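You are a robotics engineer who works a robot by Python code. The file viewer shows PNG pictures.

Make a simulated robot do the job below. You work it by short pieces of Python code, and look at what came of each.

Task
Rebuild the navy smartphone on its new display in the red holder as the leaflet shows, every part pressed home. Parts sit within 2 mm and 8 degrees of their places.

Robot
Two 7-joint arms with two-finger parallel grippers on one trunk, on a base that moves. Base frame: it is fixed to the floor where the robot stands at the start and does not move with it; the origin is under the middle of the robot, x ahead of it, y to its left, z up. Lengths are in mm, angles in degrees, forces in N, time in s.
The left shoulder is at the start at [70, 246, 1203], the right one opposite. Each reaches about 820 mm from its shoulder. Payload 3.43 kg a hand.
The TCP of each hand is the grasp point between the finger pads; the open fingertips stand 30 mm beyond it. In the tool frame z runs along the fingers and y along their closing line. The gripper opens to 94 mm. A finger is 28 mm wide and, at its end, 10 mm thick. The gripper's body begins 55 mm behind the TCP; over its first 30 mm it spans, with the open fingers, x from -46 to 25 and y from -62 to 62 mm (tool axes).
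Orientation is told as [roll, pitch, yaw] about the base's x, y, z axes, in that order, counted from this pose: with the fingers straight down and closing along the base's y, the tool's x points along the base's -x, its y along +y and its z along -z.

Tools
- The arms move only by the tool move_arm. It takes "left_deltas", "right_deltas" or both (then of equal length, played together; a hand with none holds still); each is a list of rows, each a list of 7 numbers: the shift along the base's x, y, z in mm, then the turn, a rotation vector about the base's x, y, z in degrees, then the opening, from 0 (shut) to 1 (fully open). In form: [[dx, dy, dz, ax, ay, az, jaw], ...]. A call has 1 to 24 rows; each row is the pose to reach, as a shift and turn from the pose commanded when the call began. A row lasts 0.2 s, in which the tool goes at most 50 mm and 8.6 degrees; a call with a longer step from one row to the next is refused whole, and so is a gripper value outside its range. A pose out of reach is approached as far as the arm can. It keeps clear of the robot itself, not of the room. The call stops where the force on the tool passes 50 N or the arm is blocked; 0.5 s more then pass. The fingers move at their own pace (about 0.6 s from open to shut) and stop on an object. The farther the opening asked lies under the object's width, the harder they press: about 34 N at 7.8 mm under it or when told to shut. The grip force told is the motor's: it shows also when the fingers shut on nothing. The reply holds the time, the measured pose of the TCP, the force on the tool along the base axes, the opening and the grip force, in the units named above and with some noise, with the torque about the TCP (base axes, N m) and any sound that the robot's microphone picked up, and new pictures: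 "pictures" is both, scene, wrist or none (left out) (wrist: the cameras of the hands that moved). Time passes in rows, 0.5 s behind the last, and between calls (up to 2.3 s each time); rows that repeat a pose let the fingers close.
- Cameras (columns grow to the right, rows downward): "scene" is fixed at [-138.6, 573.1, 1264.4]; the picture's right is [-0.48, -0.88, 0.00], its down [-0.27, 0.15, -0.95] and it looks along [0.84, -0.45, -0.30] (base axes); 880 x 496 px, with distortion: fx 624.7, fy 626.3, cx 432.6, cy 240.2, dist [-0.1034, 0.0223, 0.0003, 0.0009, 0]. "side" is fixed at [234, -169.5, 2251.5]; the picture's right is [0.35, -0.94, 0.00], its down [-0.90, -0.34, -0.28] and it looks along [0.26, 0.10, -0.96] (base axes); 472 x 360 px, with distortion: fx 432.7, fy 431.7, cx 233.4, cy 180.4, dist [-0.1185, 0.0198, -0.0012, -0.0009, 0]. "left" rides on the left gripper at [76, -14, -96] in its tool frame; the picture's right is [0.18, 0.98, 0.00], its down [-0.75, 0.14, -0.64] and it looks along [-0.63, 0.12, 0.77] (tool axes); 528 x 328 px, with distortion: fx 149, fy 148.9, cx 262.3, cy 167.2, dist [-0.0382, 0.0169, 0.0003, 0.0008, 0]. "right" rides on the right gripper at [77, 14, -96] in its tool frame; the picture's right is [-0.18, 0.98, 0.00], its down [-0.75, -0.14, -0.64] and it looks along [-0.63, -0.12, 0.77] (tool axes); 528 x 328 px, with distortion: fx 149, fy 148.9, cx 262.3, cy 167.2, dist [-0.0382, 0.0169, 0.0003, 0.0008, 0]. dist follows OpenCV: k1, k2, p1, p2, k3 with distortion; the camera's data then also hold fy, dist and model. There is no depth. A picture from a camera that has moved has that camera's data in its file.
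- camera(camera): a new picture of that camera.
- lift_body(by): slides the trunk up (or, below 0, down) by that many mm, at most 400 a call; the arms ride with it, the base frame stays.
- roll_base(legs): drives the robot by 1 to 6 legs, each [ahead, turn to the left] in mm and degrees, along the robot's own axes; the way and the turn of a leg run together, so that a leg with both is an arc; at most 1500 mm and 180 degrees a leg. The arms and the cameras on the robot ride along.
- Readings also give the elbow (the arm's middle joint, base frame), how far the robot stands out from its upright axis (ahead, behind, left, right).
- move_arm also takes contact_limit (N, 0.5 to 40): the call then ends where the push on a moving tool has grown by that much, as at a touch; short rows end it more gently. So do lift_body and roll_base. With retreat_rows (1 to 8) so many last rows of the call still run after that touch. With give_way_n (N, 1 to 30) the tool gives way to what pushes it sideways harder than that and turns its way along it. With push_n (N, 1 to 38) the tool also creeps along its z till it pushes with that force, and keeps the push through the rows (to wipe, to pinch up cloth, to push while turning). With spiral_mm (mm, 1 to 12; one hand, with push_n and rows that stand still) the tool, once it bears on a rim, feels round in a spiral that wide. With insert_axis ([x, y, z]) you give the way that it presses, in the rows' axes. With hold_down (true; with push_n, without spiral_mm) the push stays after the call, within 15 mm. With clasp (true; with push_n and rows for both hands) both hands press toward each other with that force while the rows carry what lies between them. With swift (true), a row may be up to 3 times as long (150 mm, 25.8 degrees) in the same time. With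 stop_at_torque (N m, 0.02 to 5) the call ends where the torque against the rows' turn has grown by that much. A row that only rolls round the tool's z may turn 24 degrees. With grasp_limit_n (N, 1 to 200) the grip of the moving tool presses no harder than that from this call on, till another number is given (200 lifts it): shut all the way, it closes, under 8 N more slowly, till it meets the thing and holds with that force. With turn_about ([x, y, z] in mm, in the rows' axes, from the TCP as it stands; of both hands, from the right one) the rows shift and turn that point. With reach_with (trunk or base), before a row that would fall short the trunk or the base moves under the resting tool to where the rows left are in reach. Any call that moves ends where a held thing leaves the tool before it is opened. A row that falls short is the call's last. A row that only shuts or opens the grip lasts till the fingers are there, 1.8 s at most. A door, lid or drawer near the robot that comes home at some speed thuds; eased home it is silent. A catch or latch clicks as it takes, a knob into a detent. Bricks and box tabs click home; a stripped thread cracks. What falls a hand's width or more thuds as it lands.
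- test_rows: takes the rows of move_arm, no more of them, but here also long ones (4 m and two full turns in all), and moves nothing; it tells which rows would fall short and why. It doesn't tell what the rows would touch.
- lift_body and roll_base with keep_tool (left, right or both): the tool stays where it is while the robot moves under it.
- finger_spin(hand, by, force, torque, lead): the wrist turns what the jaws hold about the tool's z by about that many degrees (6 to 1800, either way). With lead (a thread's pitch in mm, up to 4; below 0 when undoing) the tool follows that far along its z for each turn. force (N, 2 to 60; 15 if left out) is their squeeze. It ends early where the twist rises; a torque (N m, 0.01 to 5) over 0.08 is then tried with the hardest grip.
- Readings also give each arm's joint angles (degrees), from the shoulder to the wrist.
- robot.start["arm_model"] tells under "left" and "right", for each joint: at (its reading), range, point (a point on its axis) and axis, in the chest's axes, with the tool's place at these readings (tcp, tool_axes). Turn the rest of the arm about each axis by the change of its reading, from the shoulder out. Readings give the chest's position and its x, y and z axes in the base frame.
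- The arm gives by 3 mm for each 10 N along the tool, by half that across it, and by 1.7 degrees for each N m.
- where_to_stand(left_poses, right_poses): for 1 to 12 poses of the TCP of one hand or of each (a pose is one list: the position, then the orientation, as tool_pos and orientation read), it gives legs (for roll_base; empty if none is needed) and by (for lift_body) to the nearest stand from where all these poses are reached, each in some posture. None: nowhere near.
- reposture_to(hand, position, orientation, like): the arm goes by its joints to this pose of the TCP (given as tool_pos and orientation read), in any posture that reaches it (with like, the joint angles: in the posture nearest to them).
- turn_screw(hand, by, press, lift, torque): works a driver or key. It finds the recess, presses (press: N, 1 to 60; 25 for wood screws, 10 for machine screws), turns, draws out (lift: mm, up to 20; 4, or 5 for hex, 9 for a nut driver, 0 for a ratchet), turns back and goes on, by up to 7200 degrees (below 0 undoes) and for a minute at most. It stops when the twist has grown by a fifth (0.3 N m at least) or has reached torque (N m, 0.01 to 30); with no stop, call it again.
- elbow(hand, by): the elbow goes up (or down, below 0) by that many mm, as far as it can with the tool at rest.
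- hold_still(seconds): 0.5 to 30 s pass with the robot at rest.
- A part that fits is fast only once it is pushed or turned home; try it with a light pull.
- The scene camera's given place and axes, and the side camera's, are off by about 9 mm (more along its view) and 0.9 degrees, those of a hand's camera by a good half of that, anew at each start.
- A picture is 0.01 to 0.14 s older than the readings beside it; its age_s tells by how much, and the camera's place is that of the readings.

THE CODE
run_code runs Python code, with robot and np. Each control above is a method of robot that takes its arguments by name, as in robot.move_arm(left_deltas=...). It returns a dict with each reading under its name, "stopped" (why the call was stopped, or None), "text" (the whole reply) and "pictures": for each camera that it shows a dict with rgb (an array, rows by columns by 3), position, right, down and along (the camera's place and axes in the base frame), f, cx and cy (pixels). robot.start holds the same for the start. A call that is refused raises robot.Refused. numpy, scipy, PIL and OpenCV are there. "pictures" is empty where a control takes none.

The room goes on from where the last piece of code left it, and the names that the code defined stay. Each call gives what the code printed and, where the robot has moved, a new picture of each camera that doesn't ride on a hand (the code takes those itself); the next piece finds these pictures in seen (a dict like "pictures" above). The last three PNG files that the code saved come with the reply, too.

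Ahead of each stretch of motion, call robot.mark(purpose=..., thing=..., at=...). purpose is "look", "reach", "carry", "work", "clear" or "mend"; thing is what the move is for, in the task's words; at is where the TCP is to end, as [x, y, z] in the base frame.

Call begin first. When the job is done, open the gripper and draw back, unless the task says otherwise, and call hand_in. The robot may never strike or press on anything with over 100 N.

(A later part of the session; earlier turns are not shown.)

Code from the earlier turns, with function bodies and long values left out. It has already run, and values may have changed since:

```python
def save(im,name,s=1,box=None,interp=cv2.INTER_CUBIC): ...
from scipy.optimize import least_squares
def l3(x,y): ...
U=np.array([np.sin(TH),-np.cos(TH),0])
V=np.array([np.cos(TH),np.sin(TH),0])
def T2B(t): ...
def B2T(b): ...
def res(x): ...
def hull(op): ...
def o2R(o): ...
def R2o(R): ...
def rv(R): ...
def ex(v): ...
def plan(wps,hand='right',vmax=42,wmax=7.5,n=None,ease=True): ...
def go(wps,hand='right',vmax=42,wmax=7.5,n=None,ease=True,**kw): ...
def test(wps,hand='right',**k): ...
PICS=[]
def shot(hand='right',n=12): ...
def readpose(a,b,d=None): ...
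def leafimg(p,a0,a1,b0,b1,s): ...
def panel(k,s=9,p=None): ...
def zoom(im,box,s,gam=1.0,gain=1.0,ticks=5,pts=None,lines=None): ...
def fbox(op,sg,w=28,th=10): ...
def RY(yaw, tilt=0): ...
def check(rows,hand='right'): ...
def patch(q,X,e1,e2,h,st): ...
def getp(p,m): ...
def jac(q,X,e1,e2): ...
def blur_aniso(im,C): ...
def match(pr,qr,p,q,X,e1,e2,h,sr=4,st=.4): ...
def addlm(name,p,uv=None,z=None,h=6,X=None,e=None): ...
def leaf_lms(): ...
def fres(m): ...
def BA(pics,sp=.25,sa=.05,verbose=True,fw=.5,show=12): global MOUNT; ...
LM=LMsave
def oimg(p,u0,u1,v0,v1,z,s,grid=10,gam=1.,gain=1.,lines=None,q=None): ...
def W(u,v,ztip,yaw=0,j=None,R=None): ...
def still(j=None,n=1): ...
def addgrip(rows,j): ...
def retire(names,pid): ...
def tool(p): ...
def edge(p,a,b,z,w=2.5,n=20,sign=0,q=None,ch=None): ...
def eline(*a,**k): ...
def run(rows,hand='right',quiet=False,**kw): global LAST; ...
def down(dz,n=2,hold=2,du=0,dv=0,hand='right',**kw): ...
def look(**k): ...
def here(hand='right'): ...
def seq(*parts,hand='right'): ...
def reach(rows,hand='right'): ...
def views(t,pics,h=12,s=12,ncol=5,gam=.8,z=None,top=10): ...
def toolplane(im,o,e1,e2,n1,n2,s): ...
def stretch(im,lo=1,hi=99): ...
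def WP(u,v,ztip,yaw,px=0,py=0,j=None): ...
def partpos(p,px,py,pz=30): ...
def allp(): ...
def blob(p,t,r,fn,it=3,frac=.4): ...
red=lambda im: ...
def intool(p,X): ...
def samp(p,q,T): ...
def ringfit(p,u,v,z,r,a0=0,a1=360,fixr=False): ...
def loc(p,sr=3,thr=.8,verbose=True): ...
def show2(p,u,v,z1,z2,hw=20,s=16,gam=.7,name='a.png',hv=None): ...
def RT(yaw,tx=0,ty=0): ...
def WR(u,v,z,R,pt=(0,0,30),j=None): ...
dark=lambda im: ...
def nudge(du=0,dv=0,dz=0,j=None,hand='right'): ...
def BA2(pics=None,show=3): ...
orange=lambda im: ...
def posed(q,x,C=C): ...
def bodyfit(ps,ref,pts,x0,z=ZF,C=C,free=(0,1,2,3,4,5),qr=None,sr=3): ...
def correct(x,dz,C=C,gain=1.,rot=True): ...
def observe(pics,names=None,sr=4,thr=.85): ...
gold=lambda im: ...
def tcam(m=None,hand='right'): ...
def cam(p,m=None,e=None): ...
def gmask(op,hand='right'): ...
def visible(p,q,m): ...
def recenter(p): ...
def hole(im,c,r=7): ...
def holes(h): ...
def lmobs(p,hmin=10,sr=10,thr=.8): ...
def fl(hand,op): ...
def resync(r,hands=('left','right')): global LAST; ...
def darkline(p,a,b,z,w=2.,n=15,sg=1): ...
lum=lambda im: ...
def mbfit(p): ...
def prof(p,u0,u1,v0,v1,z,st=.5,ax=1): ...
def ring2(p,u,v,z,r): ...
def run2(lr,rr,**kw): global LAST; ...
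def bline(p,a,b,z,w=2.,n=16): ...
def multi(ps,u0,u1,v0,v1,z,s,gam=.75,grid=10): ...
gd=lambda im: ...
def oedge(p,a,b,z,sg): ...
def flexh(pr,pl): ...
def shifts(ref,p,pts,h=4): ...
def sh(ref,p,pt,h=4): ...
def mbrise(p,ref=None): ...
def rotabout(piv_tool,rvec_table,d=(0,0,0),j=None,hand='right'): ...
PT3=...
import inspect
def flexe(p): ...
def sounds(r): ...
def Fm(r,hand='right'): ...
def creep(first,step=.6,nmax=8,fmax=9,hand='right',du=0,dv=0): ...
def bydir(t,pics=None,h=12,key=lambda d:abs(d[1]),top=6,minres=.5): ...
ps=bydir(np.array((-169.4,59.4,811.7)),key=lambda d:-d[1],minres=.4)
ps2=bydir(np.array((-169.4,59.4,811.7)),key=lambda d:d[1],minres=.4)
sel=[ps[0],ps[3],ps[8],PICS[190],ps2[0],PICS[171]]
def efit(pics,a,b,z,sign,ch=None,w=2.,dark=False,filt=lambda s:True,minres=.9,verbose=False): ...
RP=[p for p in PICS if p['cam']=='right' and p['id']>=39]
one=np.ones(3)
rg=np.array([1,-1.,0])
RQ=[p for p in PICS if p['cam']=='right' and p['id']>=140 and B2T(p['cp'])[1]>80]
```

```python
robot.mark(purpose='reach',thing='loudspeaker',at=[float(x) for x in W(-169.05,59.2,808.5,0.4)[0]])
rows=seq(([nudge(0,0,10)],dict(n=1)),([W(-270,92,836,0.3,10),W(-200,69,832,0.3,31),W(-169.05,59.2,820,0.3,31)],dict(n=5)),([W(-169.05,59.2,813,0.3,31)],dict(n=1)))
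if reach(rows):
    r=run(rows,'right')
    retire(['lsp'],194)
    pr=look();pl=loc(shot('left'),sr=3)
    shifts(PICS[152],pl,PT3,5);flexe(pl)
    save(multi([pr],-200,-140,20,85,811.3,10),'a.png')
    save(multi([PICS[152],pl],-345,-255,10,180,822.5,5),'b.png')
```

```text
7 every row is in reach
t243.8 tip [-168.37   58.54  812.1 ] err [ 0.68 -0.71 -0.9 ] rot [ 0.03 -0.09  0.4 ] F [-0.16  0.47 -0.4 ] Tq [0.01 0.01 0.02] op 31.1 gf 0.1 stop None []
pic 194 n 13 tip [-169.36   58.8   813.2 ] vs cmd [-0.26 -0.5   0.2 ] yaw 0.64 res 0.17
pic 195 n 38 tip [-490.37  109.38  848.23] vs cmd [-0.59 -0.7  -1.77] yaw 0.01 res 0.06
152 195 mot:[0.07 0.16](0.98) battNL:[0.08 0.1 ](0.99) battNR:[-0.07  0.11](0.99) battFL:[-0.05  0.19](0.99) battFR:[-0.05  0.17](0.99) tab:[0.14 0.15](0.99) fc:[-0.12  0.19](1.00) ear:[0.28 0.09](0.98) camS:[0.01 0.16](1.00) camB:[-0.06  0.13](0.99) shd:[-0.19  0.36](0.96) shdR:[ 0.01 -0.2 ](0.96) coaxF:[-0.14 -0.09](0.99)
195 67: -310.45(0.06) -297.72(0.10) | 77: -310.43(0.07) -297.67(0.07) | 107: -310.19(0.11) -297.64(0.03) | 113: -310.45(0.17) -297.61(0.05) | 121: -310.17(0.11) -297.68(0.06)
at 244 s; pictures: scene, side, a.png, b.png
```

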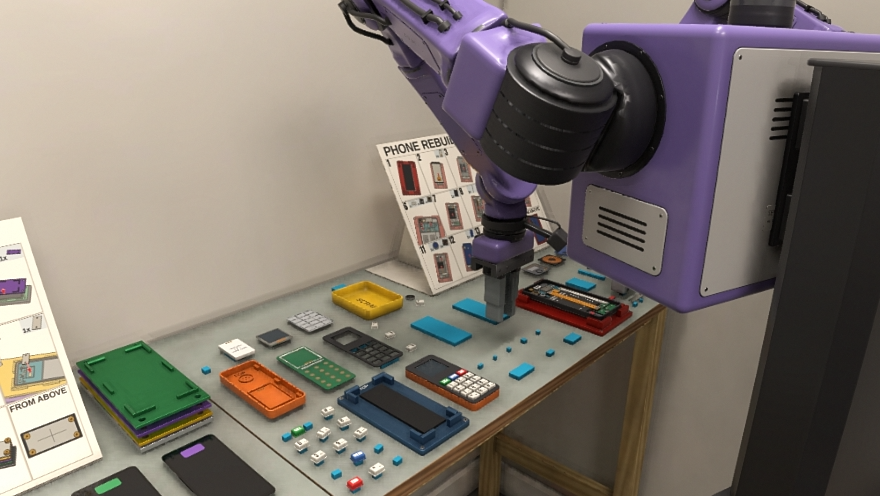

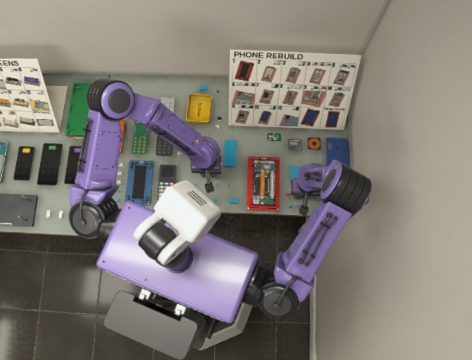

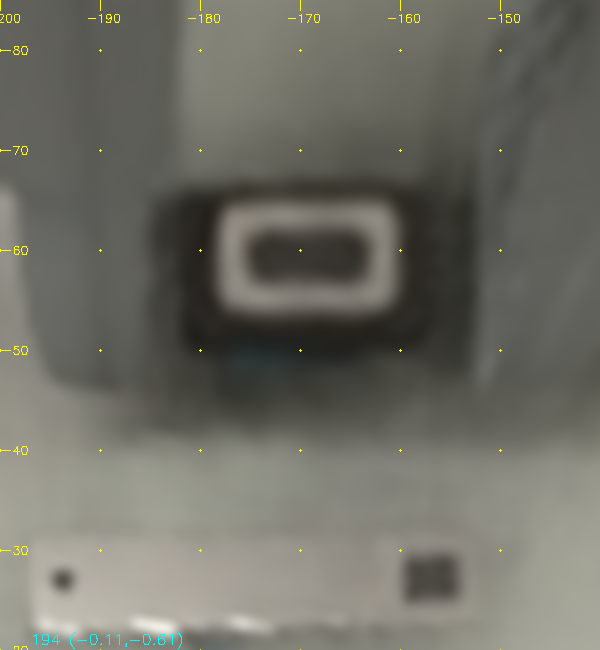

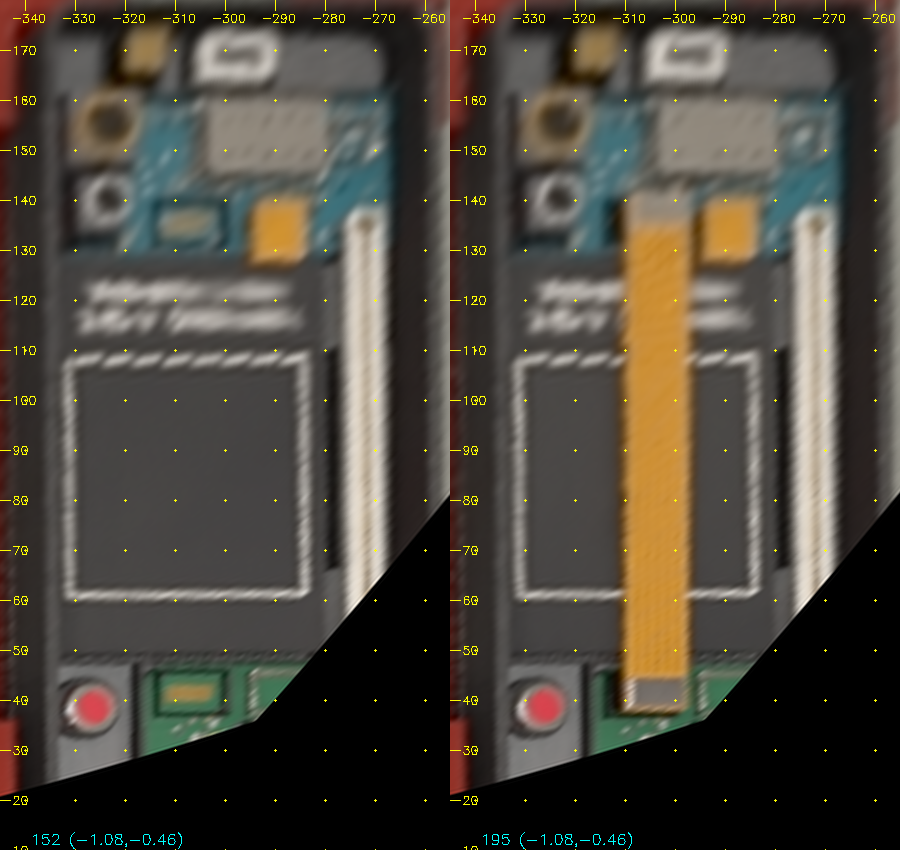

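```python
rows=seq(([nudge(.25,.3,-4.7,29)],dict(n=2)),('grip',20))
r=run(rows,'right',grasp_limit_n=12)
pr=look()
def ringc(p,c,z,a=6.15,b=2.95):
    u,v=c
    L=eline(p,(u-a,v-1.7),(u-a,v+1.7),z,w=1.5,sign=-1);R=eline(p,(u+a,v-1.7),(u+a,v+1.7),z,w=1.5,sign=1)
    N=eline(p,(u+4,v-b),(u-4,v-b),z,w=1.5,sign=-1);F=eline(p,(u+4,v+b),(u-4,v+b),z,w=1.5,sign=1)
    return np.array([(L[0][0]+R[0][0])/2,(N[0][1]+F[0][1])/2,z]),(N[1]+F[1])/2
for p in (PICS[194],pr): print(ringc(p,(-169.05,59.2),811.6))
c,an=ringc(pr,(-169.05,59.2),811.6);ls=intool(pr,T2B(c));print(ls)
save(multi([PICS[194],pr],-200,-140,35,85,811.3,10),'a.png')
```

```text
t245.7 tip [-169.46   60.37  808.  ] err [-0.65  0.82 -0.3 ] rot [ 0.03 -0.09  0.4 ] F [ 0.19 -0.38  0.6 ] Tq [-0.03  0.02 -0.01] op 25.4 gf 10.0 stop None []
pic 196 n 13 tip [-168.81   60.06  808.54] vs cmd [0.05 0.48 0.24] yaw 0.64 res 0.16
(array([-169.25,   59.15,  811.6 ]), np.float64(0.545))
(array([-168.5 ,   59.23,  811.6 ]), np.float64(-0.99))
[ 0.82 -0.3  26.93]
at 246 s; pictures: scene, side, a.png
```

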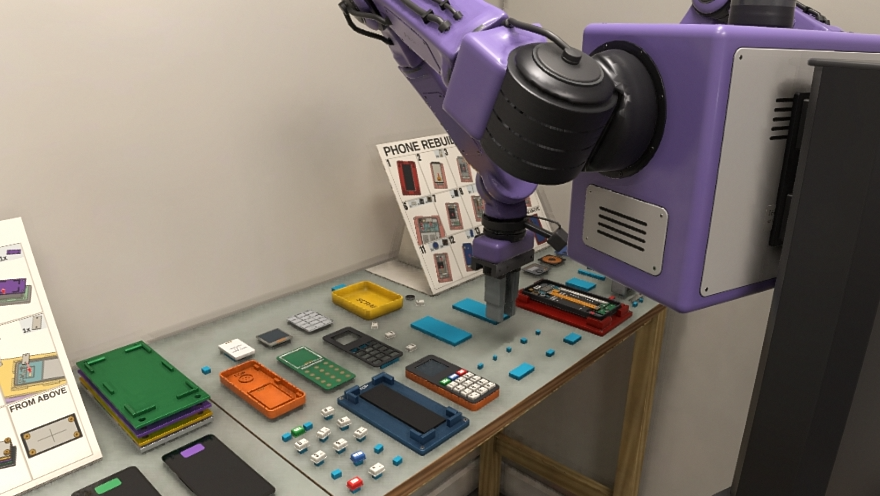

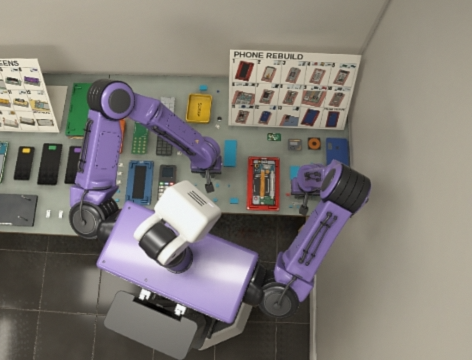

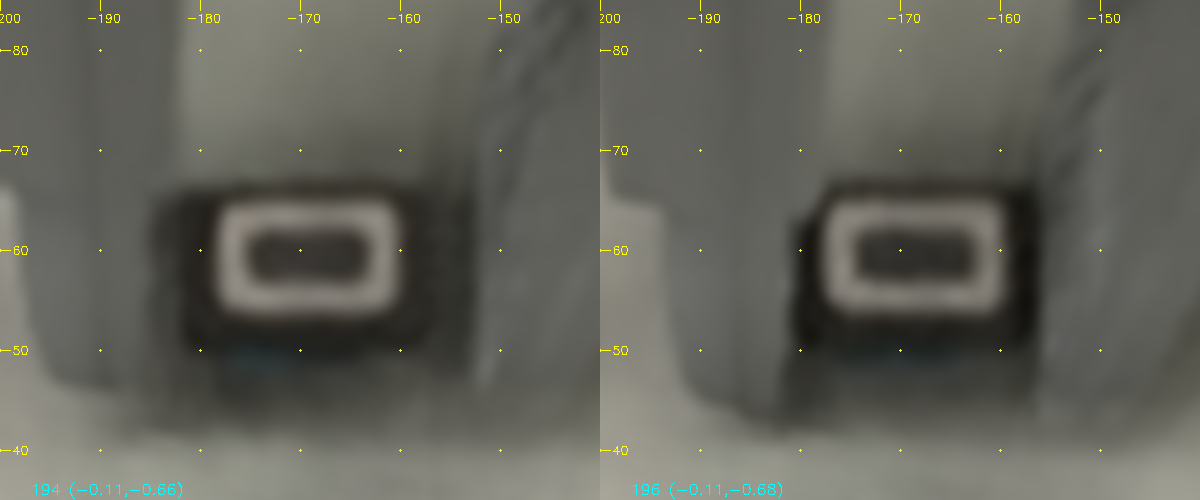

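```python
robot.mark(purpose='carry',thing='loudspeaker',at=[float(x) for x in WP(-278.3,27.1,826,0.1,.82,-.3)[0]])
rows=seq(([nudge(0,0,12)],dict(n=1)),([W(-195,52,835,0.2),WP(-270,29,835,0.1,.82,-.3),WP(-278.3,27.1,831,0.1,.82,-.3)],dict(n=5)),([WP(-278.3,27.1,827.2,0.1,.82,-.3)],dict(n=1)))
if reach(rows):
    r=run(rows,'right')
    retire(['sFen','sDot'],196)
    pr=look();x=partpos(pr,*ls);print(x,ringc(pr,x[:2],x[2]))
    save(multi([pr],-310,-250,5,55,x[2],10),'a.png')
```

```text
7 every row is in reach
t247.5 tip [-279.58   28.54  826.4 ] err [-0.98  0.57 -0.8 ] rot [ 0.03 -0.09  0.6 ] F [-0.95 -0.32  0.  ] Tq [ 0.01  0.02 -0.03] op 25.4 gf 10.4 stop None []
pic 197 n 11 tip [-279.01   28.39  826.98] vs cmd [-0.39  0.4  -0.22] yaw 0.56 res 0.07
[-278.7    27.57  830.04] (array([-278.7 ,   27.55,  830.04]), np.float64(-1.29))
at 248 s; pictures: scene, side, a.png
```

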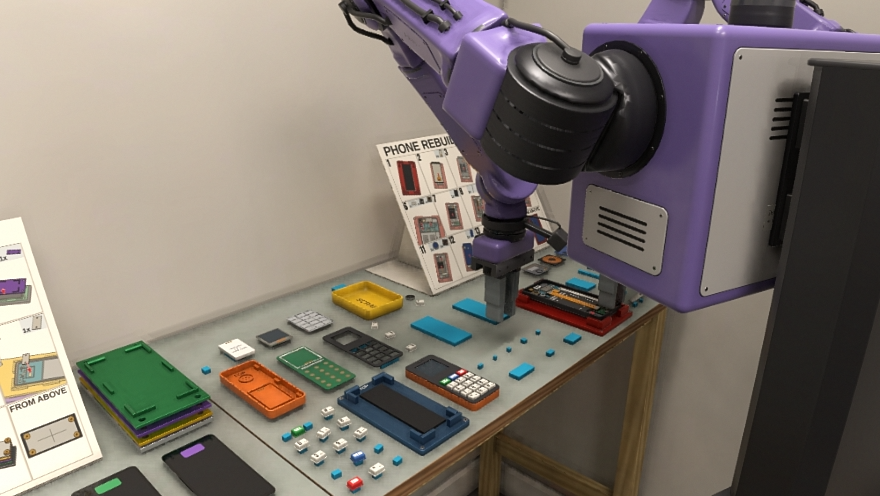

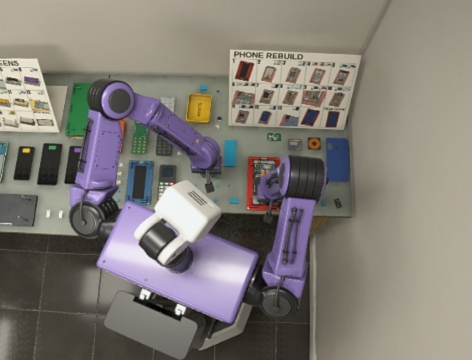

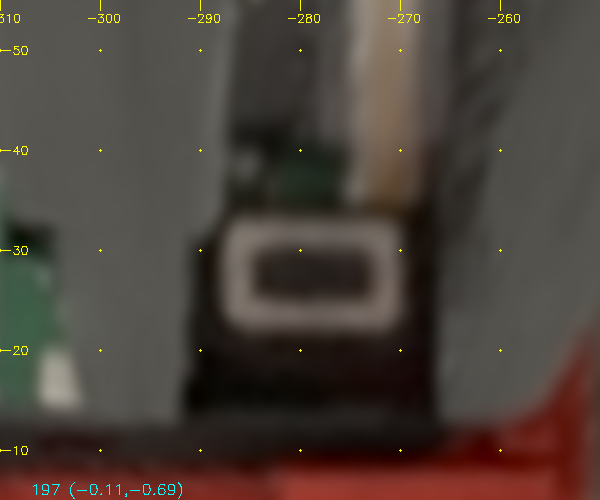

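```python
r=run(seq(([nudge(.4,-.45,-1.2)],dict(n=1)),('hold',1)),'right')
pr=look();x=partpos(pr,*ls);print(x,ringc(pr,x[:2],x[2]))
print({n:np.round(pr['obs'][n],2) if 0 else n for n in pr['used']}.keys())
```

```text
t248.3 tip [-278.62   26.97  826.1 ] err [-0.42 -0.55  0.1 ] rot [ 0.03 -0.09  0.6 ] F [-0.45  0.57 -0.1 ] Tq [-0.01  0.   -0.05] op 25.4 gf 9.9 stop None []
pic 198 n 11 tip [-278.68   27.64  826.08] vs cmd [-0.44  0.1   0.08] yaw 0.59 res 0.10
[-278.37   26.82  829.14] (array([-278.39,   26.8 ,  829.14]), np.float64(-0.9000000000000001))
dict_keys(['brk', 'blk1', 'blk2', 'hsc', 'hsc2', 'scrBR', 'lensA', 'lensB', 'blk5', 'brkL', 'bk4'])
at 248 s; pictures: scene, side
```

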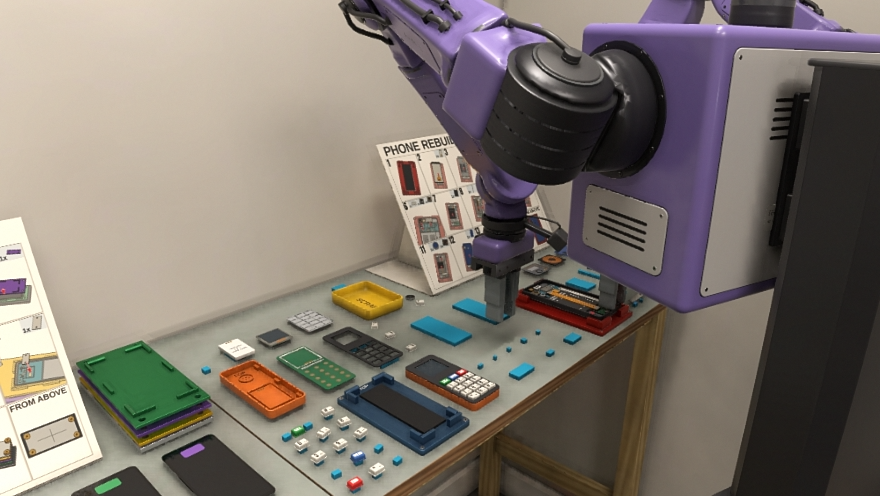

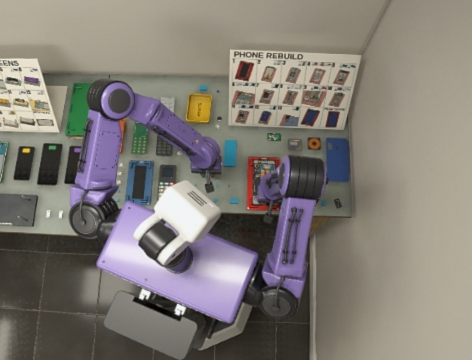

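```python
r=run(seq(([nudge(0.05,.25,-.3)],dict(n=1)),('hold',1),('grip',29.5)),'right')
pr=look()
for z in (822.7,823.5,824.3): print(ringc(pr,(-278.3,27.1),z))
save(multi([pr],-310,-250,5,55,823,10,gam=.6),'a.png')
```

```text
t249.2 tip [-278.74   27.46  826.  ] err [-0.53 -0.36  0.3 ] rot [ 0.16 -0.16 -0.1 ] F [-0.09 -0.01  0.73] Tq [ 0.   -0.02 -0.03] op 29.5 gf 0.0 stop None []
pic 199 n 10 tip [-278.68   27.96  825.92] vs cmd [-0.48  0.16  0.22] yaw 0.07 res 0.06
(array([-278.19,   28.25,  822.7 ]), np.float64(0.33999999999999997))
(array([-278.29,   27.95,  823.5 ]), np.float64(0.12))
(array([-278.39,   27.49,  824.3 ]), np.float64(-0.025))
at 249 s; pictures: scene, side, a.png
```

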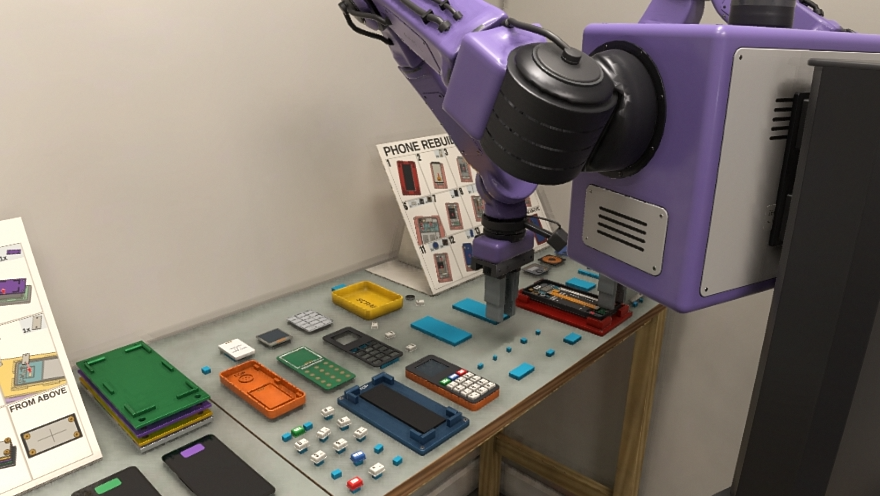

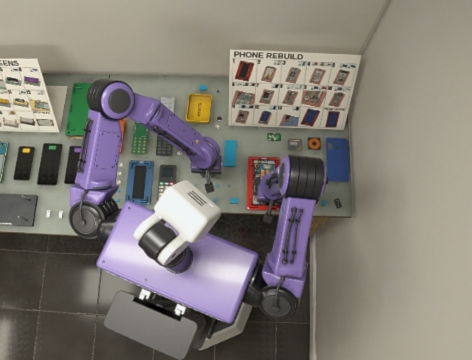

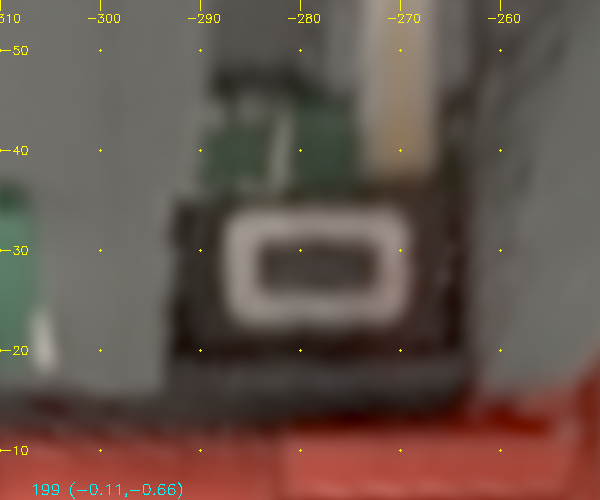

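```python
robot.mark(purpose='work',thing='loudspeaker',at=[float(x) for x in W(-278.2,32.6,823.3,0.1)[0]])
rows=seq(([nudge(0,1,1.5,20)],dict(n=1)),([W(-278.2,32.6,827,0.1,0)],dict(n=1)),('hold',1))
r=run(rows,'right',grasp_limit_n=200)
pr=look()
r=creep(4.2,.7,6,8.5)
pr=look()
```

```text
t250.0 tip [-278.36   32.12  826.7 ] err [-0.11 -0.53 -0.3 ] rot [ 0.13 -0.06 -0.1 ] F [-0.7   0.44 -0.2 ] Tq [0.   0.01 0.03] op 0.2 gf 23.9 stop None []
pic 200 n 14 tip [-278.13   32.61  826.98] vs cmd [ 0.11 -0.06 -0.02] yaw 0.10 res 0.10
t250.8 tip [-279.22   32.77  823.9 ] err [-0.97  0.07  1.1 ] rot [ 0.16 -0.16 -0.1 ] F [-0.51  0.69  2.7 ] Tq [-0.05  0.01 -0.02] op 0.2 gf 24.6 stop None ['heard: snap']
pic 201 n 14 tip [-278.41   32.97  823.82] vs cmd [-0.16  0.3   1.02] yaw 0.10 res 0.07
at 251 s; pictures: scene, side
```

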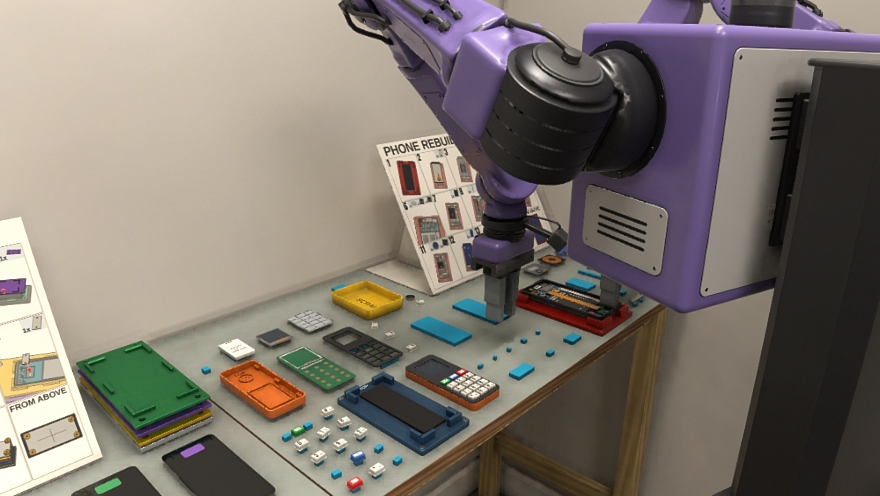

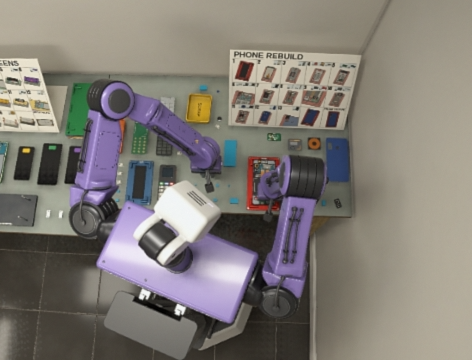

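```python
robot.mark(purpose='reach',thing='red cap',at=[float(x) for x in W(-214.05,59,805.8,0.4)[0]])
rows=seq(([nudge(0,1,10)],dict(n=1)),([W(-250,46,836,0.3,10),W(-218,57.5,828,0.3,18),W(-214.05,59,817,0.3,18)],dict(n=4)),([W(-214.05,59,809.5,0.3,18)],dict(n=1)))
if reach(rows):
    r=run(rows,'right')
    retire(['cap'],201)
    pr=look()
    def capc(p,c,z,u=True):
        cu,cv=c
        N=eline(p,(cu+3,cv-3.55),(cu-3,cv-3.55),z,w=1.6,sign=1,ch=rg);F=eline(p,(cu+3,cv+3.55),(cu-3,cv+3.55),z,w=1.6,sign=-1,ch=rg)
        out=[N,F]
        if u: out+=[eline(p,(cu-6.6,cv-2),(cu-6.6,cv+2),z,w=1.6,sign=1,ch=rg),eline(p,(cu+6.6,cv-2),(cu+6.6,cv+2),z,w=1.6,sign=-1,ch=rg)]
        return [(o[0].tolist(),float(o[1])) for o in out]
    print(capc(pr,(-214.05,59),808.1))
    save(np.hstack([multi([pr],-235,-195,40,80,808.1,14),multi([pr],-310,-260,10,50,823.8,14)]),'a.png')
    print(ringc(pr,(-278.3,27.1),823.8))
```

```text
6 every row is in reach
t252.5 tip [-213.47   57.97  809.4 ] err [ 0.69 -1.14 -0.1 ] rot [ 0.25 -0.13  0.3 ] F [ 0.12  0.38 -1.  ] Tq [-0.02 -0.    0.  ] op 18.1 gf 0.0 stop None []
pic 202 n 11 tip [-213.97   59.39  809.49] vs cmd [ 0.07  0.36 -0.01] yaw 0.58 res 0.18
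[([-214.05, 55.08], 1.65), ([-214.05, 62.42], 0.19), ([-220.7, 59.0], -1.71), ([-207.59, 59.0], -1.73)]
(array([-278.97,   27.05,  823.8 ]), np.float64(-1.05))
at 252 s; pictures: scene, side, a.png
```

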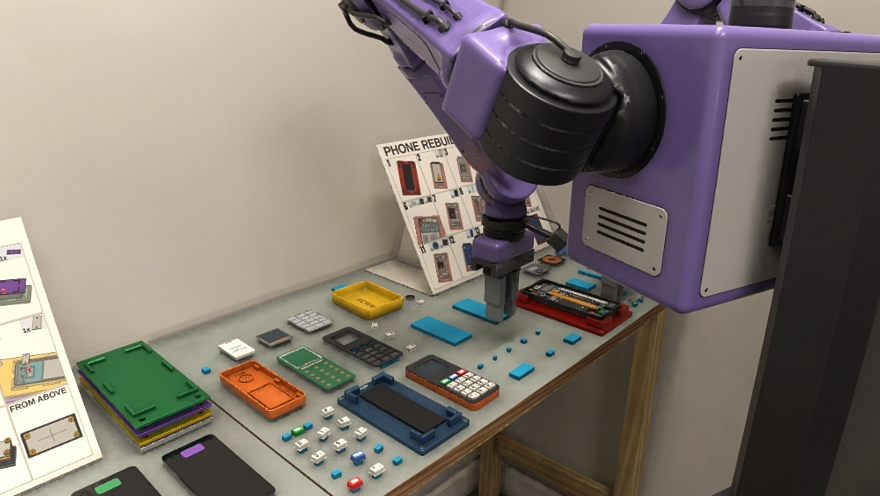

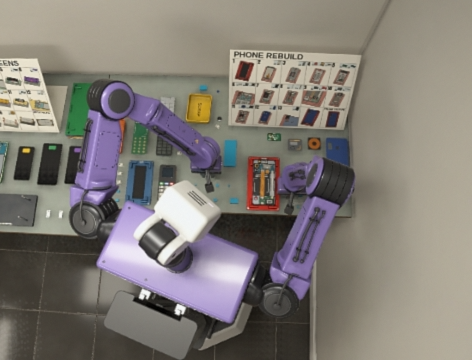

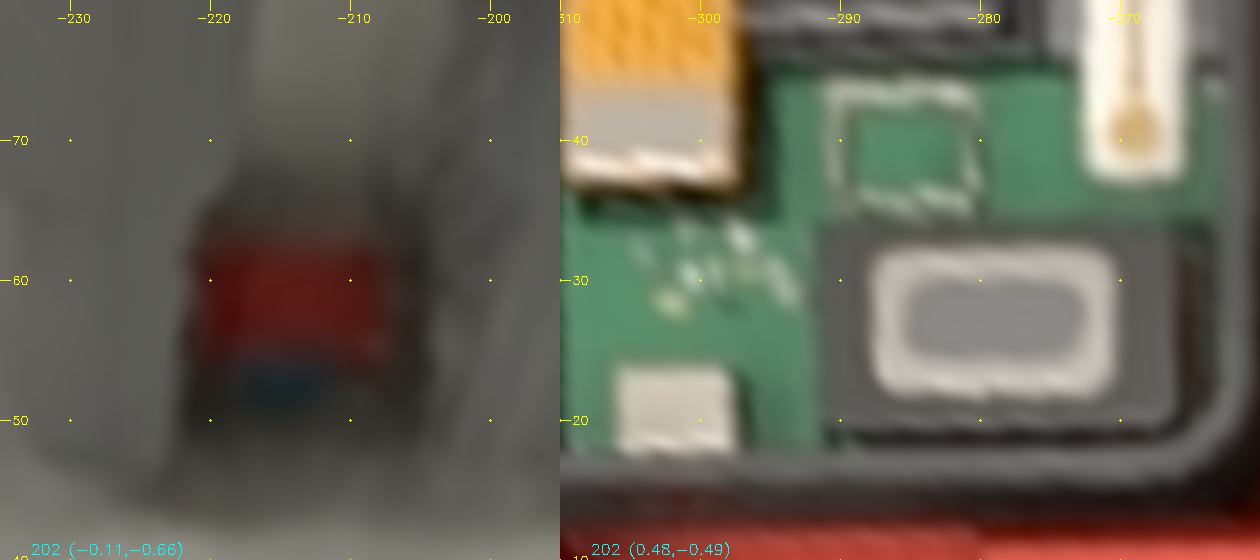

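```python
rows=seq(([nudge(-.1,-.3,-3.7,16.5)],dict(n=2)),('grip',8))
r=run(rows,'right',grasp_limit_n=8)
pr=look();e=capc(pr,(-214.05,59),808.1);print(e)
cs=intool(pr,T2B([(e[2][0][0]+e[3][0][0])/2,e[1][0][1]-3.5,808.1]));print(cs)
save(multi([PICS[202],pr],-235,-195,40,80,808.1,14,gam=.6),'a.png')
```

```text
t253.9 tip [-214.43   58.72  805.9 ] err [-0.23 -0.08  0.1 ] rot [ 0.16 -0.16  0.3 ] F [0.28 0.22 0.1 ] Tq [-0.01  0.    0.  ] op 12.4 gf 10.7 stop None []
pic 203 n 11 tip [-214.11   59.12  805.76] vs cmd [ 0.03  0.37 -0.04] yaw 0.57 res 0.21
[([-214.05, 55.51], 3.11), ([-214.05, 62.96], 2.27), ([-219.5, 59.0], 0.53), ([-207.86, 59.0], -2.03)]
[-0.34 -0.43 27.66]
at 254 s; pictures: scene, side, a.png
```

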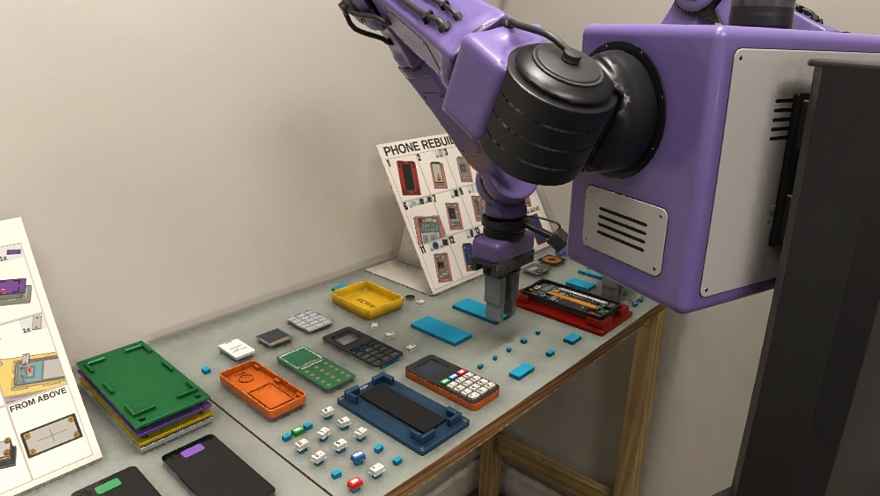

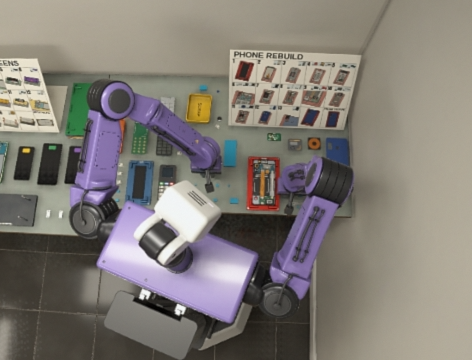

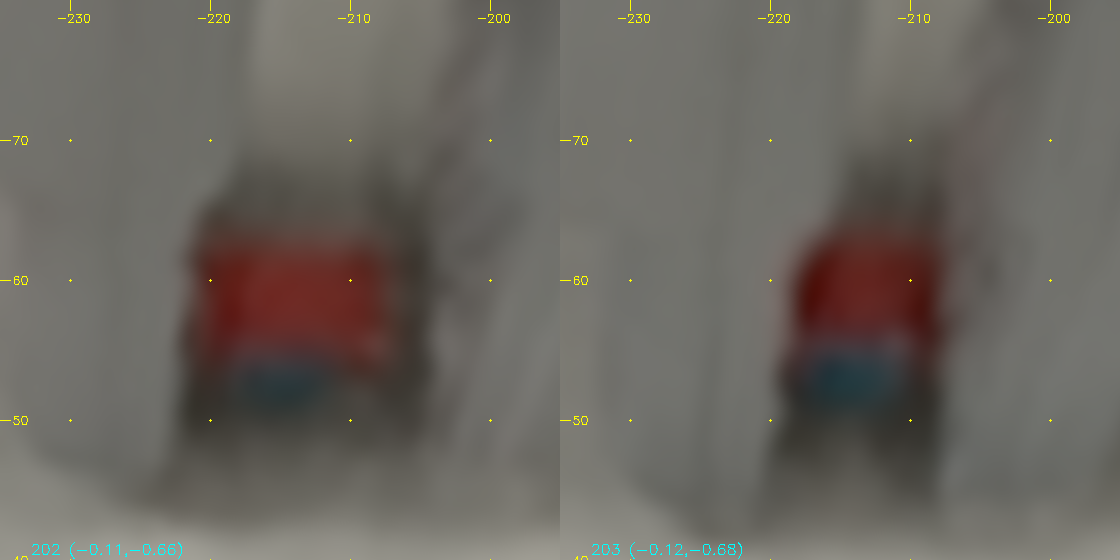

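```python
cs=np.array([-.2,-.3,27.66])
robot.mark(purpose='carry',thing='red cap',at=[float(x) for x in WP(-302.2,21.5,825.8,0.1,-.2,-.3)[0]])
rows=seq(([nudge(0,0,14)],dict(n=1)),([W(-235,50,835,0.2),WP(-295,23,835,0.1,-.2,-.3),WP(-301.9,21.2,831,0.1,-.2,-.3)],dict(n=5)),([WP(-301.9,21.2,827.2,0.1,-.2,-.3)],dict(n=1)))
if reach(rows):
    r=run(rows,'right')
    retire(['sUsb','sCon'],203)
    pr=look();x=partpos(pr,*cs);print(x,capc(pr,x[:2],x[2]))
    pl=loc(shot('left'),sr=3)
    save(multi([pr],-330,-270,0,50,x[2],12,gam=.6),'a.png')
```

```text
7 every row is in reach
t255.8 tip [-303.3    22.09  828.9 ] err [-1.05  0.99  1.7 ] rot [ 0.16 -0.16  0.5 ] F [-0.6   0.09 -0.6 ] Tq [-0.01 -0.04  0.01] op 12.4 gf 10.7 stop None []
pic 204 n 9 tip [-302.85   21.2   826.87] vs cmd [-0.62  0.13 -0.33] yaw 0.55 res 0.11
[-302.55   21.4   829.21] [([-302.55, 17.22], -11.28), ([-302.55, 24.95], 5.11), ([-307.8, 21.4], -5.13), ([-296.87, 21.4], 1.1)]
pic 205 n 40 tip [-490.05  109.3   848.27] vs cmd [-0.28 -0.76 -1.73] yaw -0.02 res 0.07
at 256 s; pictures: scene, side, a.png
```

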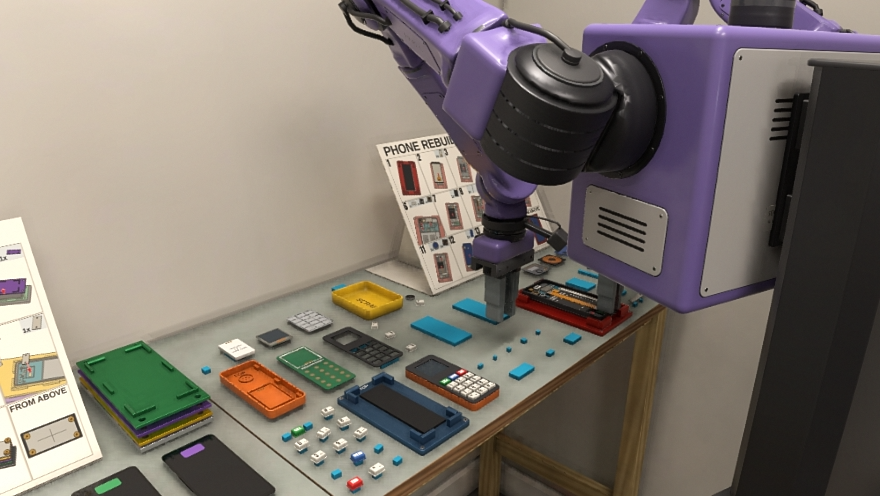

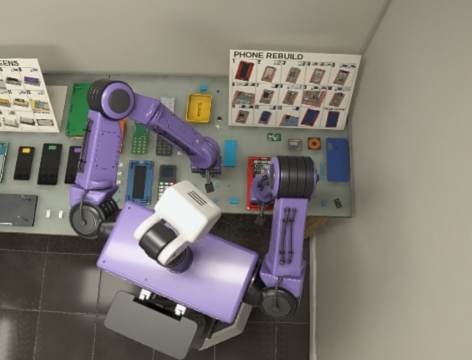

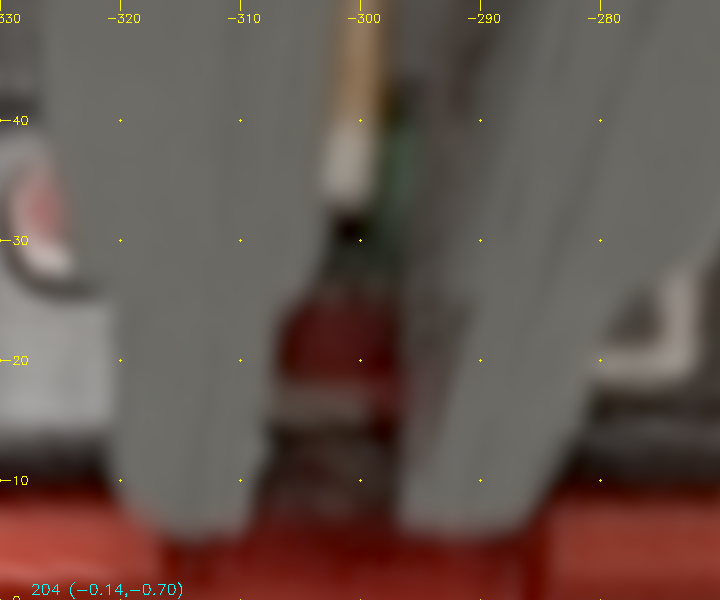

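```python
r=run(seq(([nudge(.35,.15,-1.15)],dict(n=1)),('hold',1)),'right')
pr=look();x=partpos(pr,*cs);print(x)
if abs(x[0]+302.2)<.4 and -.25<x[1]-21.4<.5:
    r=run(seq(('grip',16.5)),'right')
    pr=look();print(capc(pr,(-302.2,21.4),824.3))
    save(multi([pr],-330,-270,0,50,824.3,12,gam=.6),'a.png')
```

```text
t256.4 tip [-302.51   21.57  826.  ] err [-0.6   0.37 -0.05] rot [ 0.13 -0.06  0.3 ] F [-0.13  0.88  1.  ] Tq [0.   0.04 0.  ] op 12.4 gf 10.7 stop None []
pic 206 n 11 tip [-301.75   21.52  825.66] vs cmd [ 0.12  0.27 -0.39] yaw 0.54 res 0.16
[-301.45   21.72  828.  ]
at 256 s; pictures: scene, side
```

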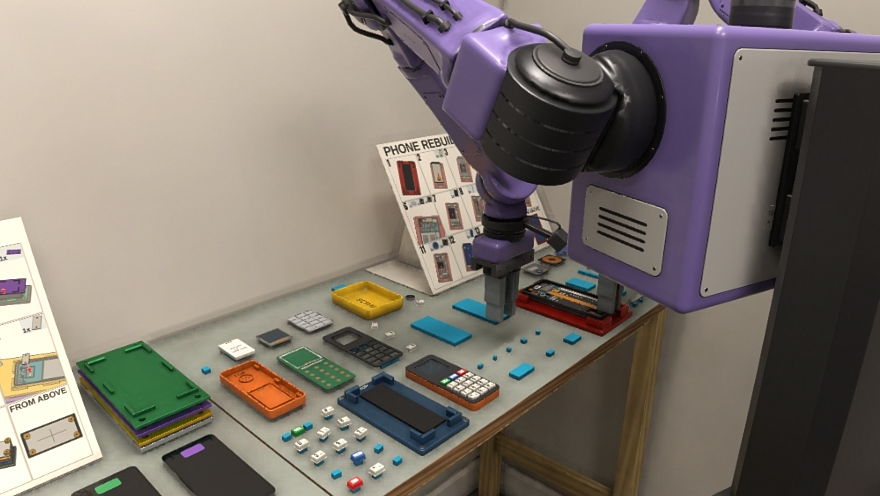

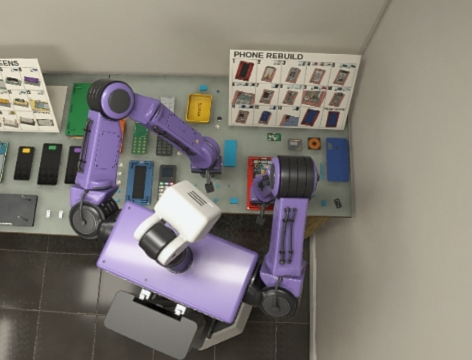

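```python
loc_pts={'mot':(-326,38,820.8),'hsc':(-350.2,5.1,808.1),'scrBR':(-246.55,5.68,808.36),'postR':(-281,9,820),'postL':(-320,9,820),'ringR':(-270,25,823.8)}
for p in (PICS[204],PICS[206]):
    shifts(PICS[202],p,loc_pts,4);shifts(PICS[190],p,loc_pts,4);print(p['used'],np.round(p['e'],2))
shifts(PICS[204],PICS[206],loc_pts,4)
save(multi([PICS[204],PICS[206]],-330,-270,0,50,822.2,12,gam=.6),'a.png')
```

```text
202 204 mot:- hsc:[-0.01  0.69](0.74) scrBR:[-0.32  0.1 ](0.95) postR:- postL:- ringR:-
190 204 mot:- hsc:[0.31 0.3 ](0.86) scrBR:[1.38 1.06](0.48) postR:- postL:- ringR:-
['brk', 'blk1', 'blk2', 'hsc', 'hsc2', 'scrBR', 'lensA', 'lensB', 'bk4'] [ 0.06 -0.29 -0.64 -0.01 -0.02 -0.03]
202 206 mot:- hsc:[0.17 0.65](0.72) scrBR:[-0.36  0.08](0.95) postR:- postL:- ringR:-
190 206 mot:- hsc:[0.41 0.29](0.82) scrBR:[1.4  0.89](0.48) postR:- postL:- ringR:-
['brk', 'blk1', 'blk2', 'bA', 'hsc', 'hsc2', 'scrBR', 'lensA', 'lensB', 'blk5', 'bk4'] [ 0.26 -0.05 -0.46 -0.08 -0.04  0.05]
204 206 mot:- hsc:[ 0.1  -0.05](0.99) scrBR:[-0.03 -0.01](0.99) postR:- postL:- ringR:-
at 256 s; pictures: a.png
```

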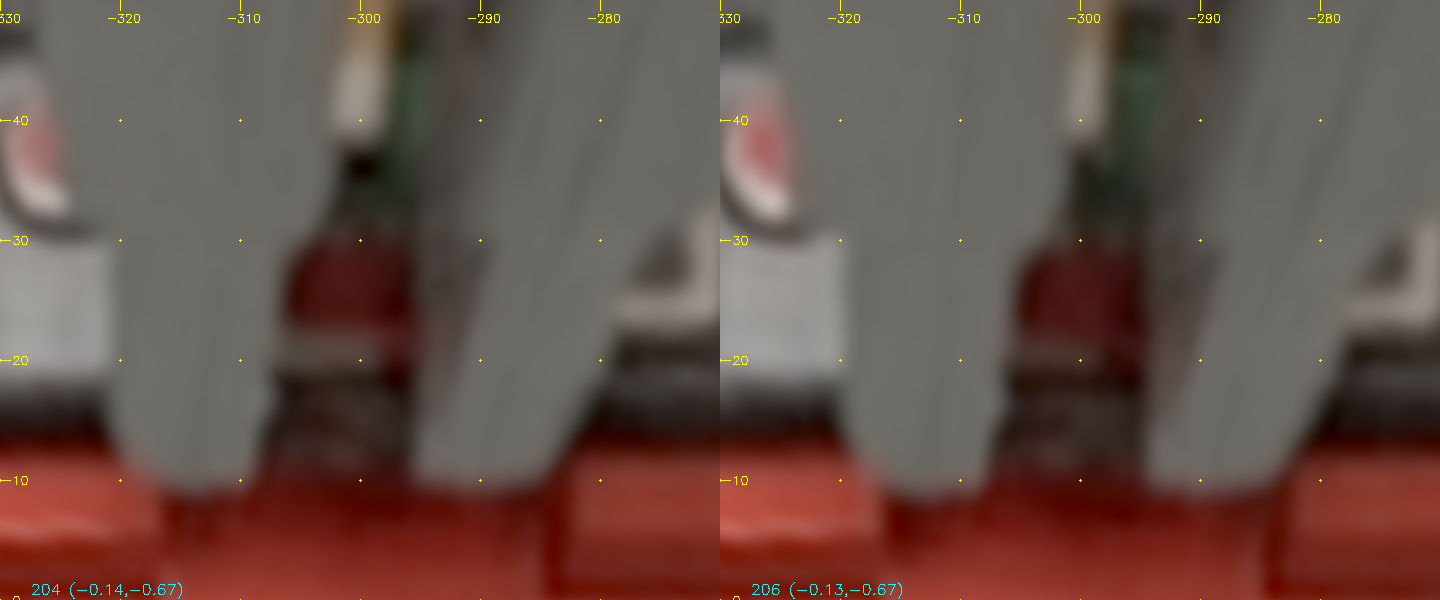

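```python
r=run(seq(([nudge(-.5,-.1,.15)],dict(n=1))),'right')
pr=look();x=partpos(pr,*cs);print(x)
if abs(x[0]+302.2)<.4 and -.3<x[1]-21.4<.5:
    r=run(seq(('grip',16.5)),'right')
    pr=look();print(capc(pr,(-302.2,21.4),824.3))
    save(multi([pr],-330,-270,0,50,824.3,12,gam=.6),'a.png')
```

```text
t257.1 tip [-302.96   20.94  826.8 ] err [-0.61 -0.11  0.6 ] rot [0.  0.  0.5] F [1.33 0.2  0.6 ] Tq [-0.02 -0.02  0.03] op 12.4 gf 10.3 stop None []
pic 207 n 11 tip [-303.01   21.51  825.71] vs cmd [-0.69  0.44 -0.49] yaw 0.57 res 0.11
[-302.72   21.71  828.06]
at 257 s; pictures: scene, side
```

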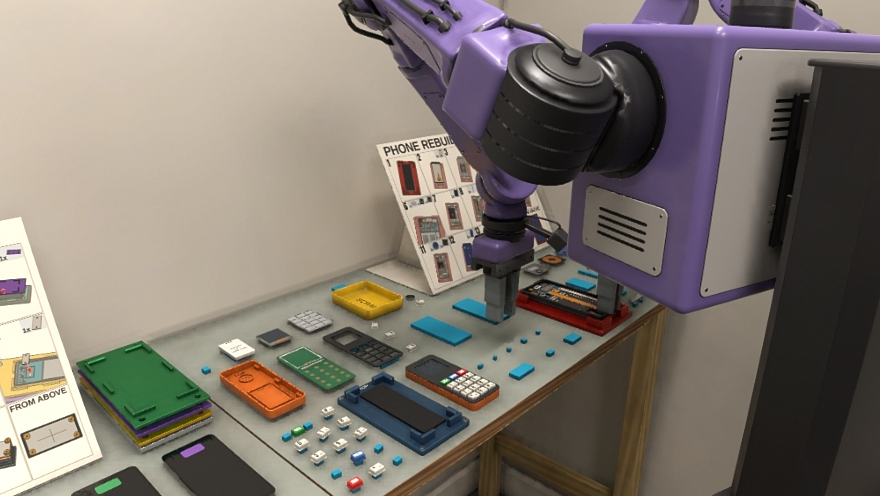

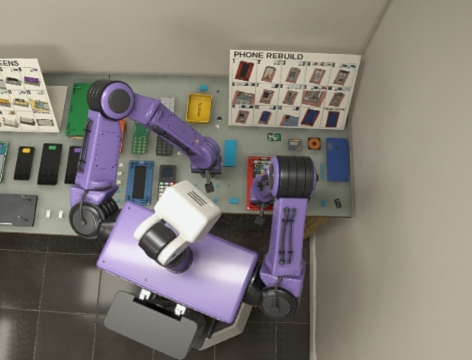

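```python
r=run(seq(('grip',16.5)),'right')
pr=look();print(capc(pr,(-302.5,21.4),824.3))
save(multi([PICS[207],pr],-330,-270,0,50,824.3,12,gam=.6),'a.png')
```

```text
t257.4 tip [-302.73   21.03  826.8 ] err [-0.39 -0.07  0.6 ] rot [ 0.03 -0.1   0.1 ] F [-0.23  0.12  0.48] Tq [-0.05 -0.    0.02] op 16.4 gf 0.0 stop None []
pic 208 n 12 tip [-302.79   21.6   825.51] vs cmd [-0.47  0.48 -0.69] yaw 0.23 res 0.13
[([-302.5, 18.05], 5.71), ([-302.5, 25.49], -3.25), ([-309.39, 21.4], -8.88), ([-296.44, 21.4], -2.15)]
at 257 s; pictures: scene, side, a.png
```

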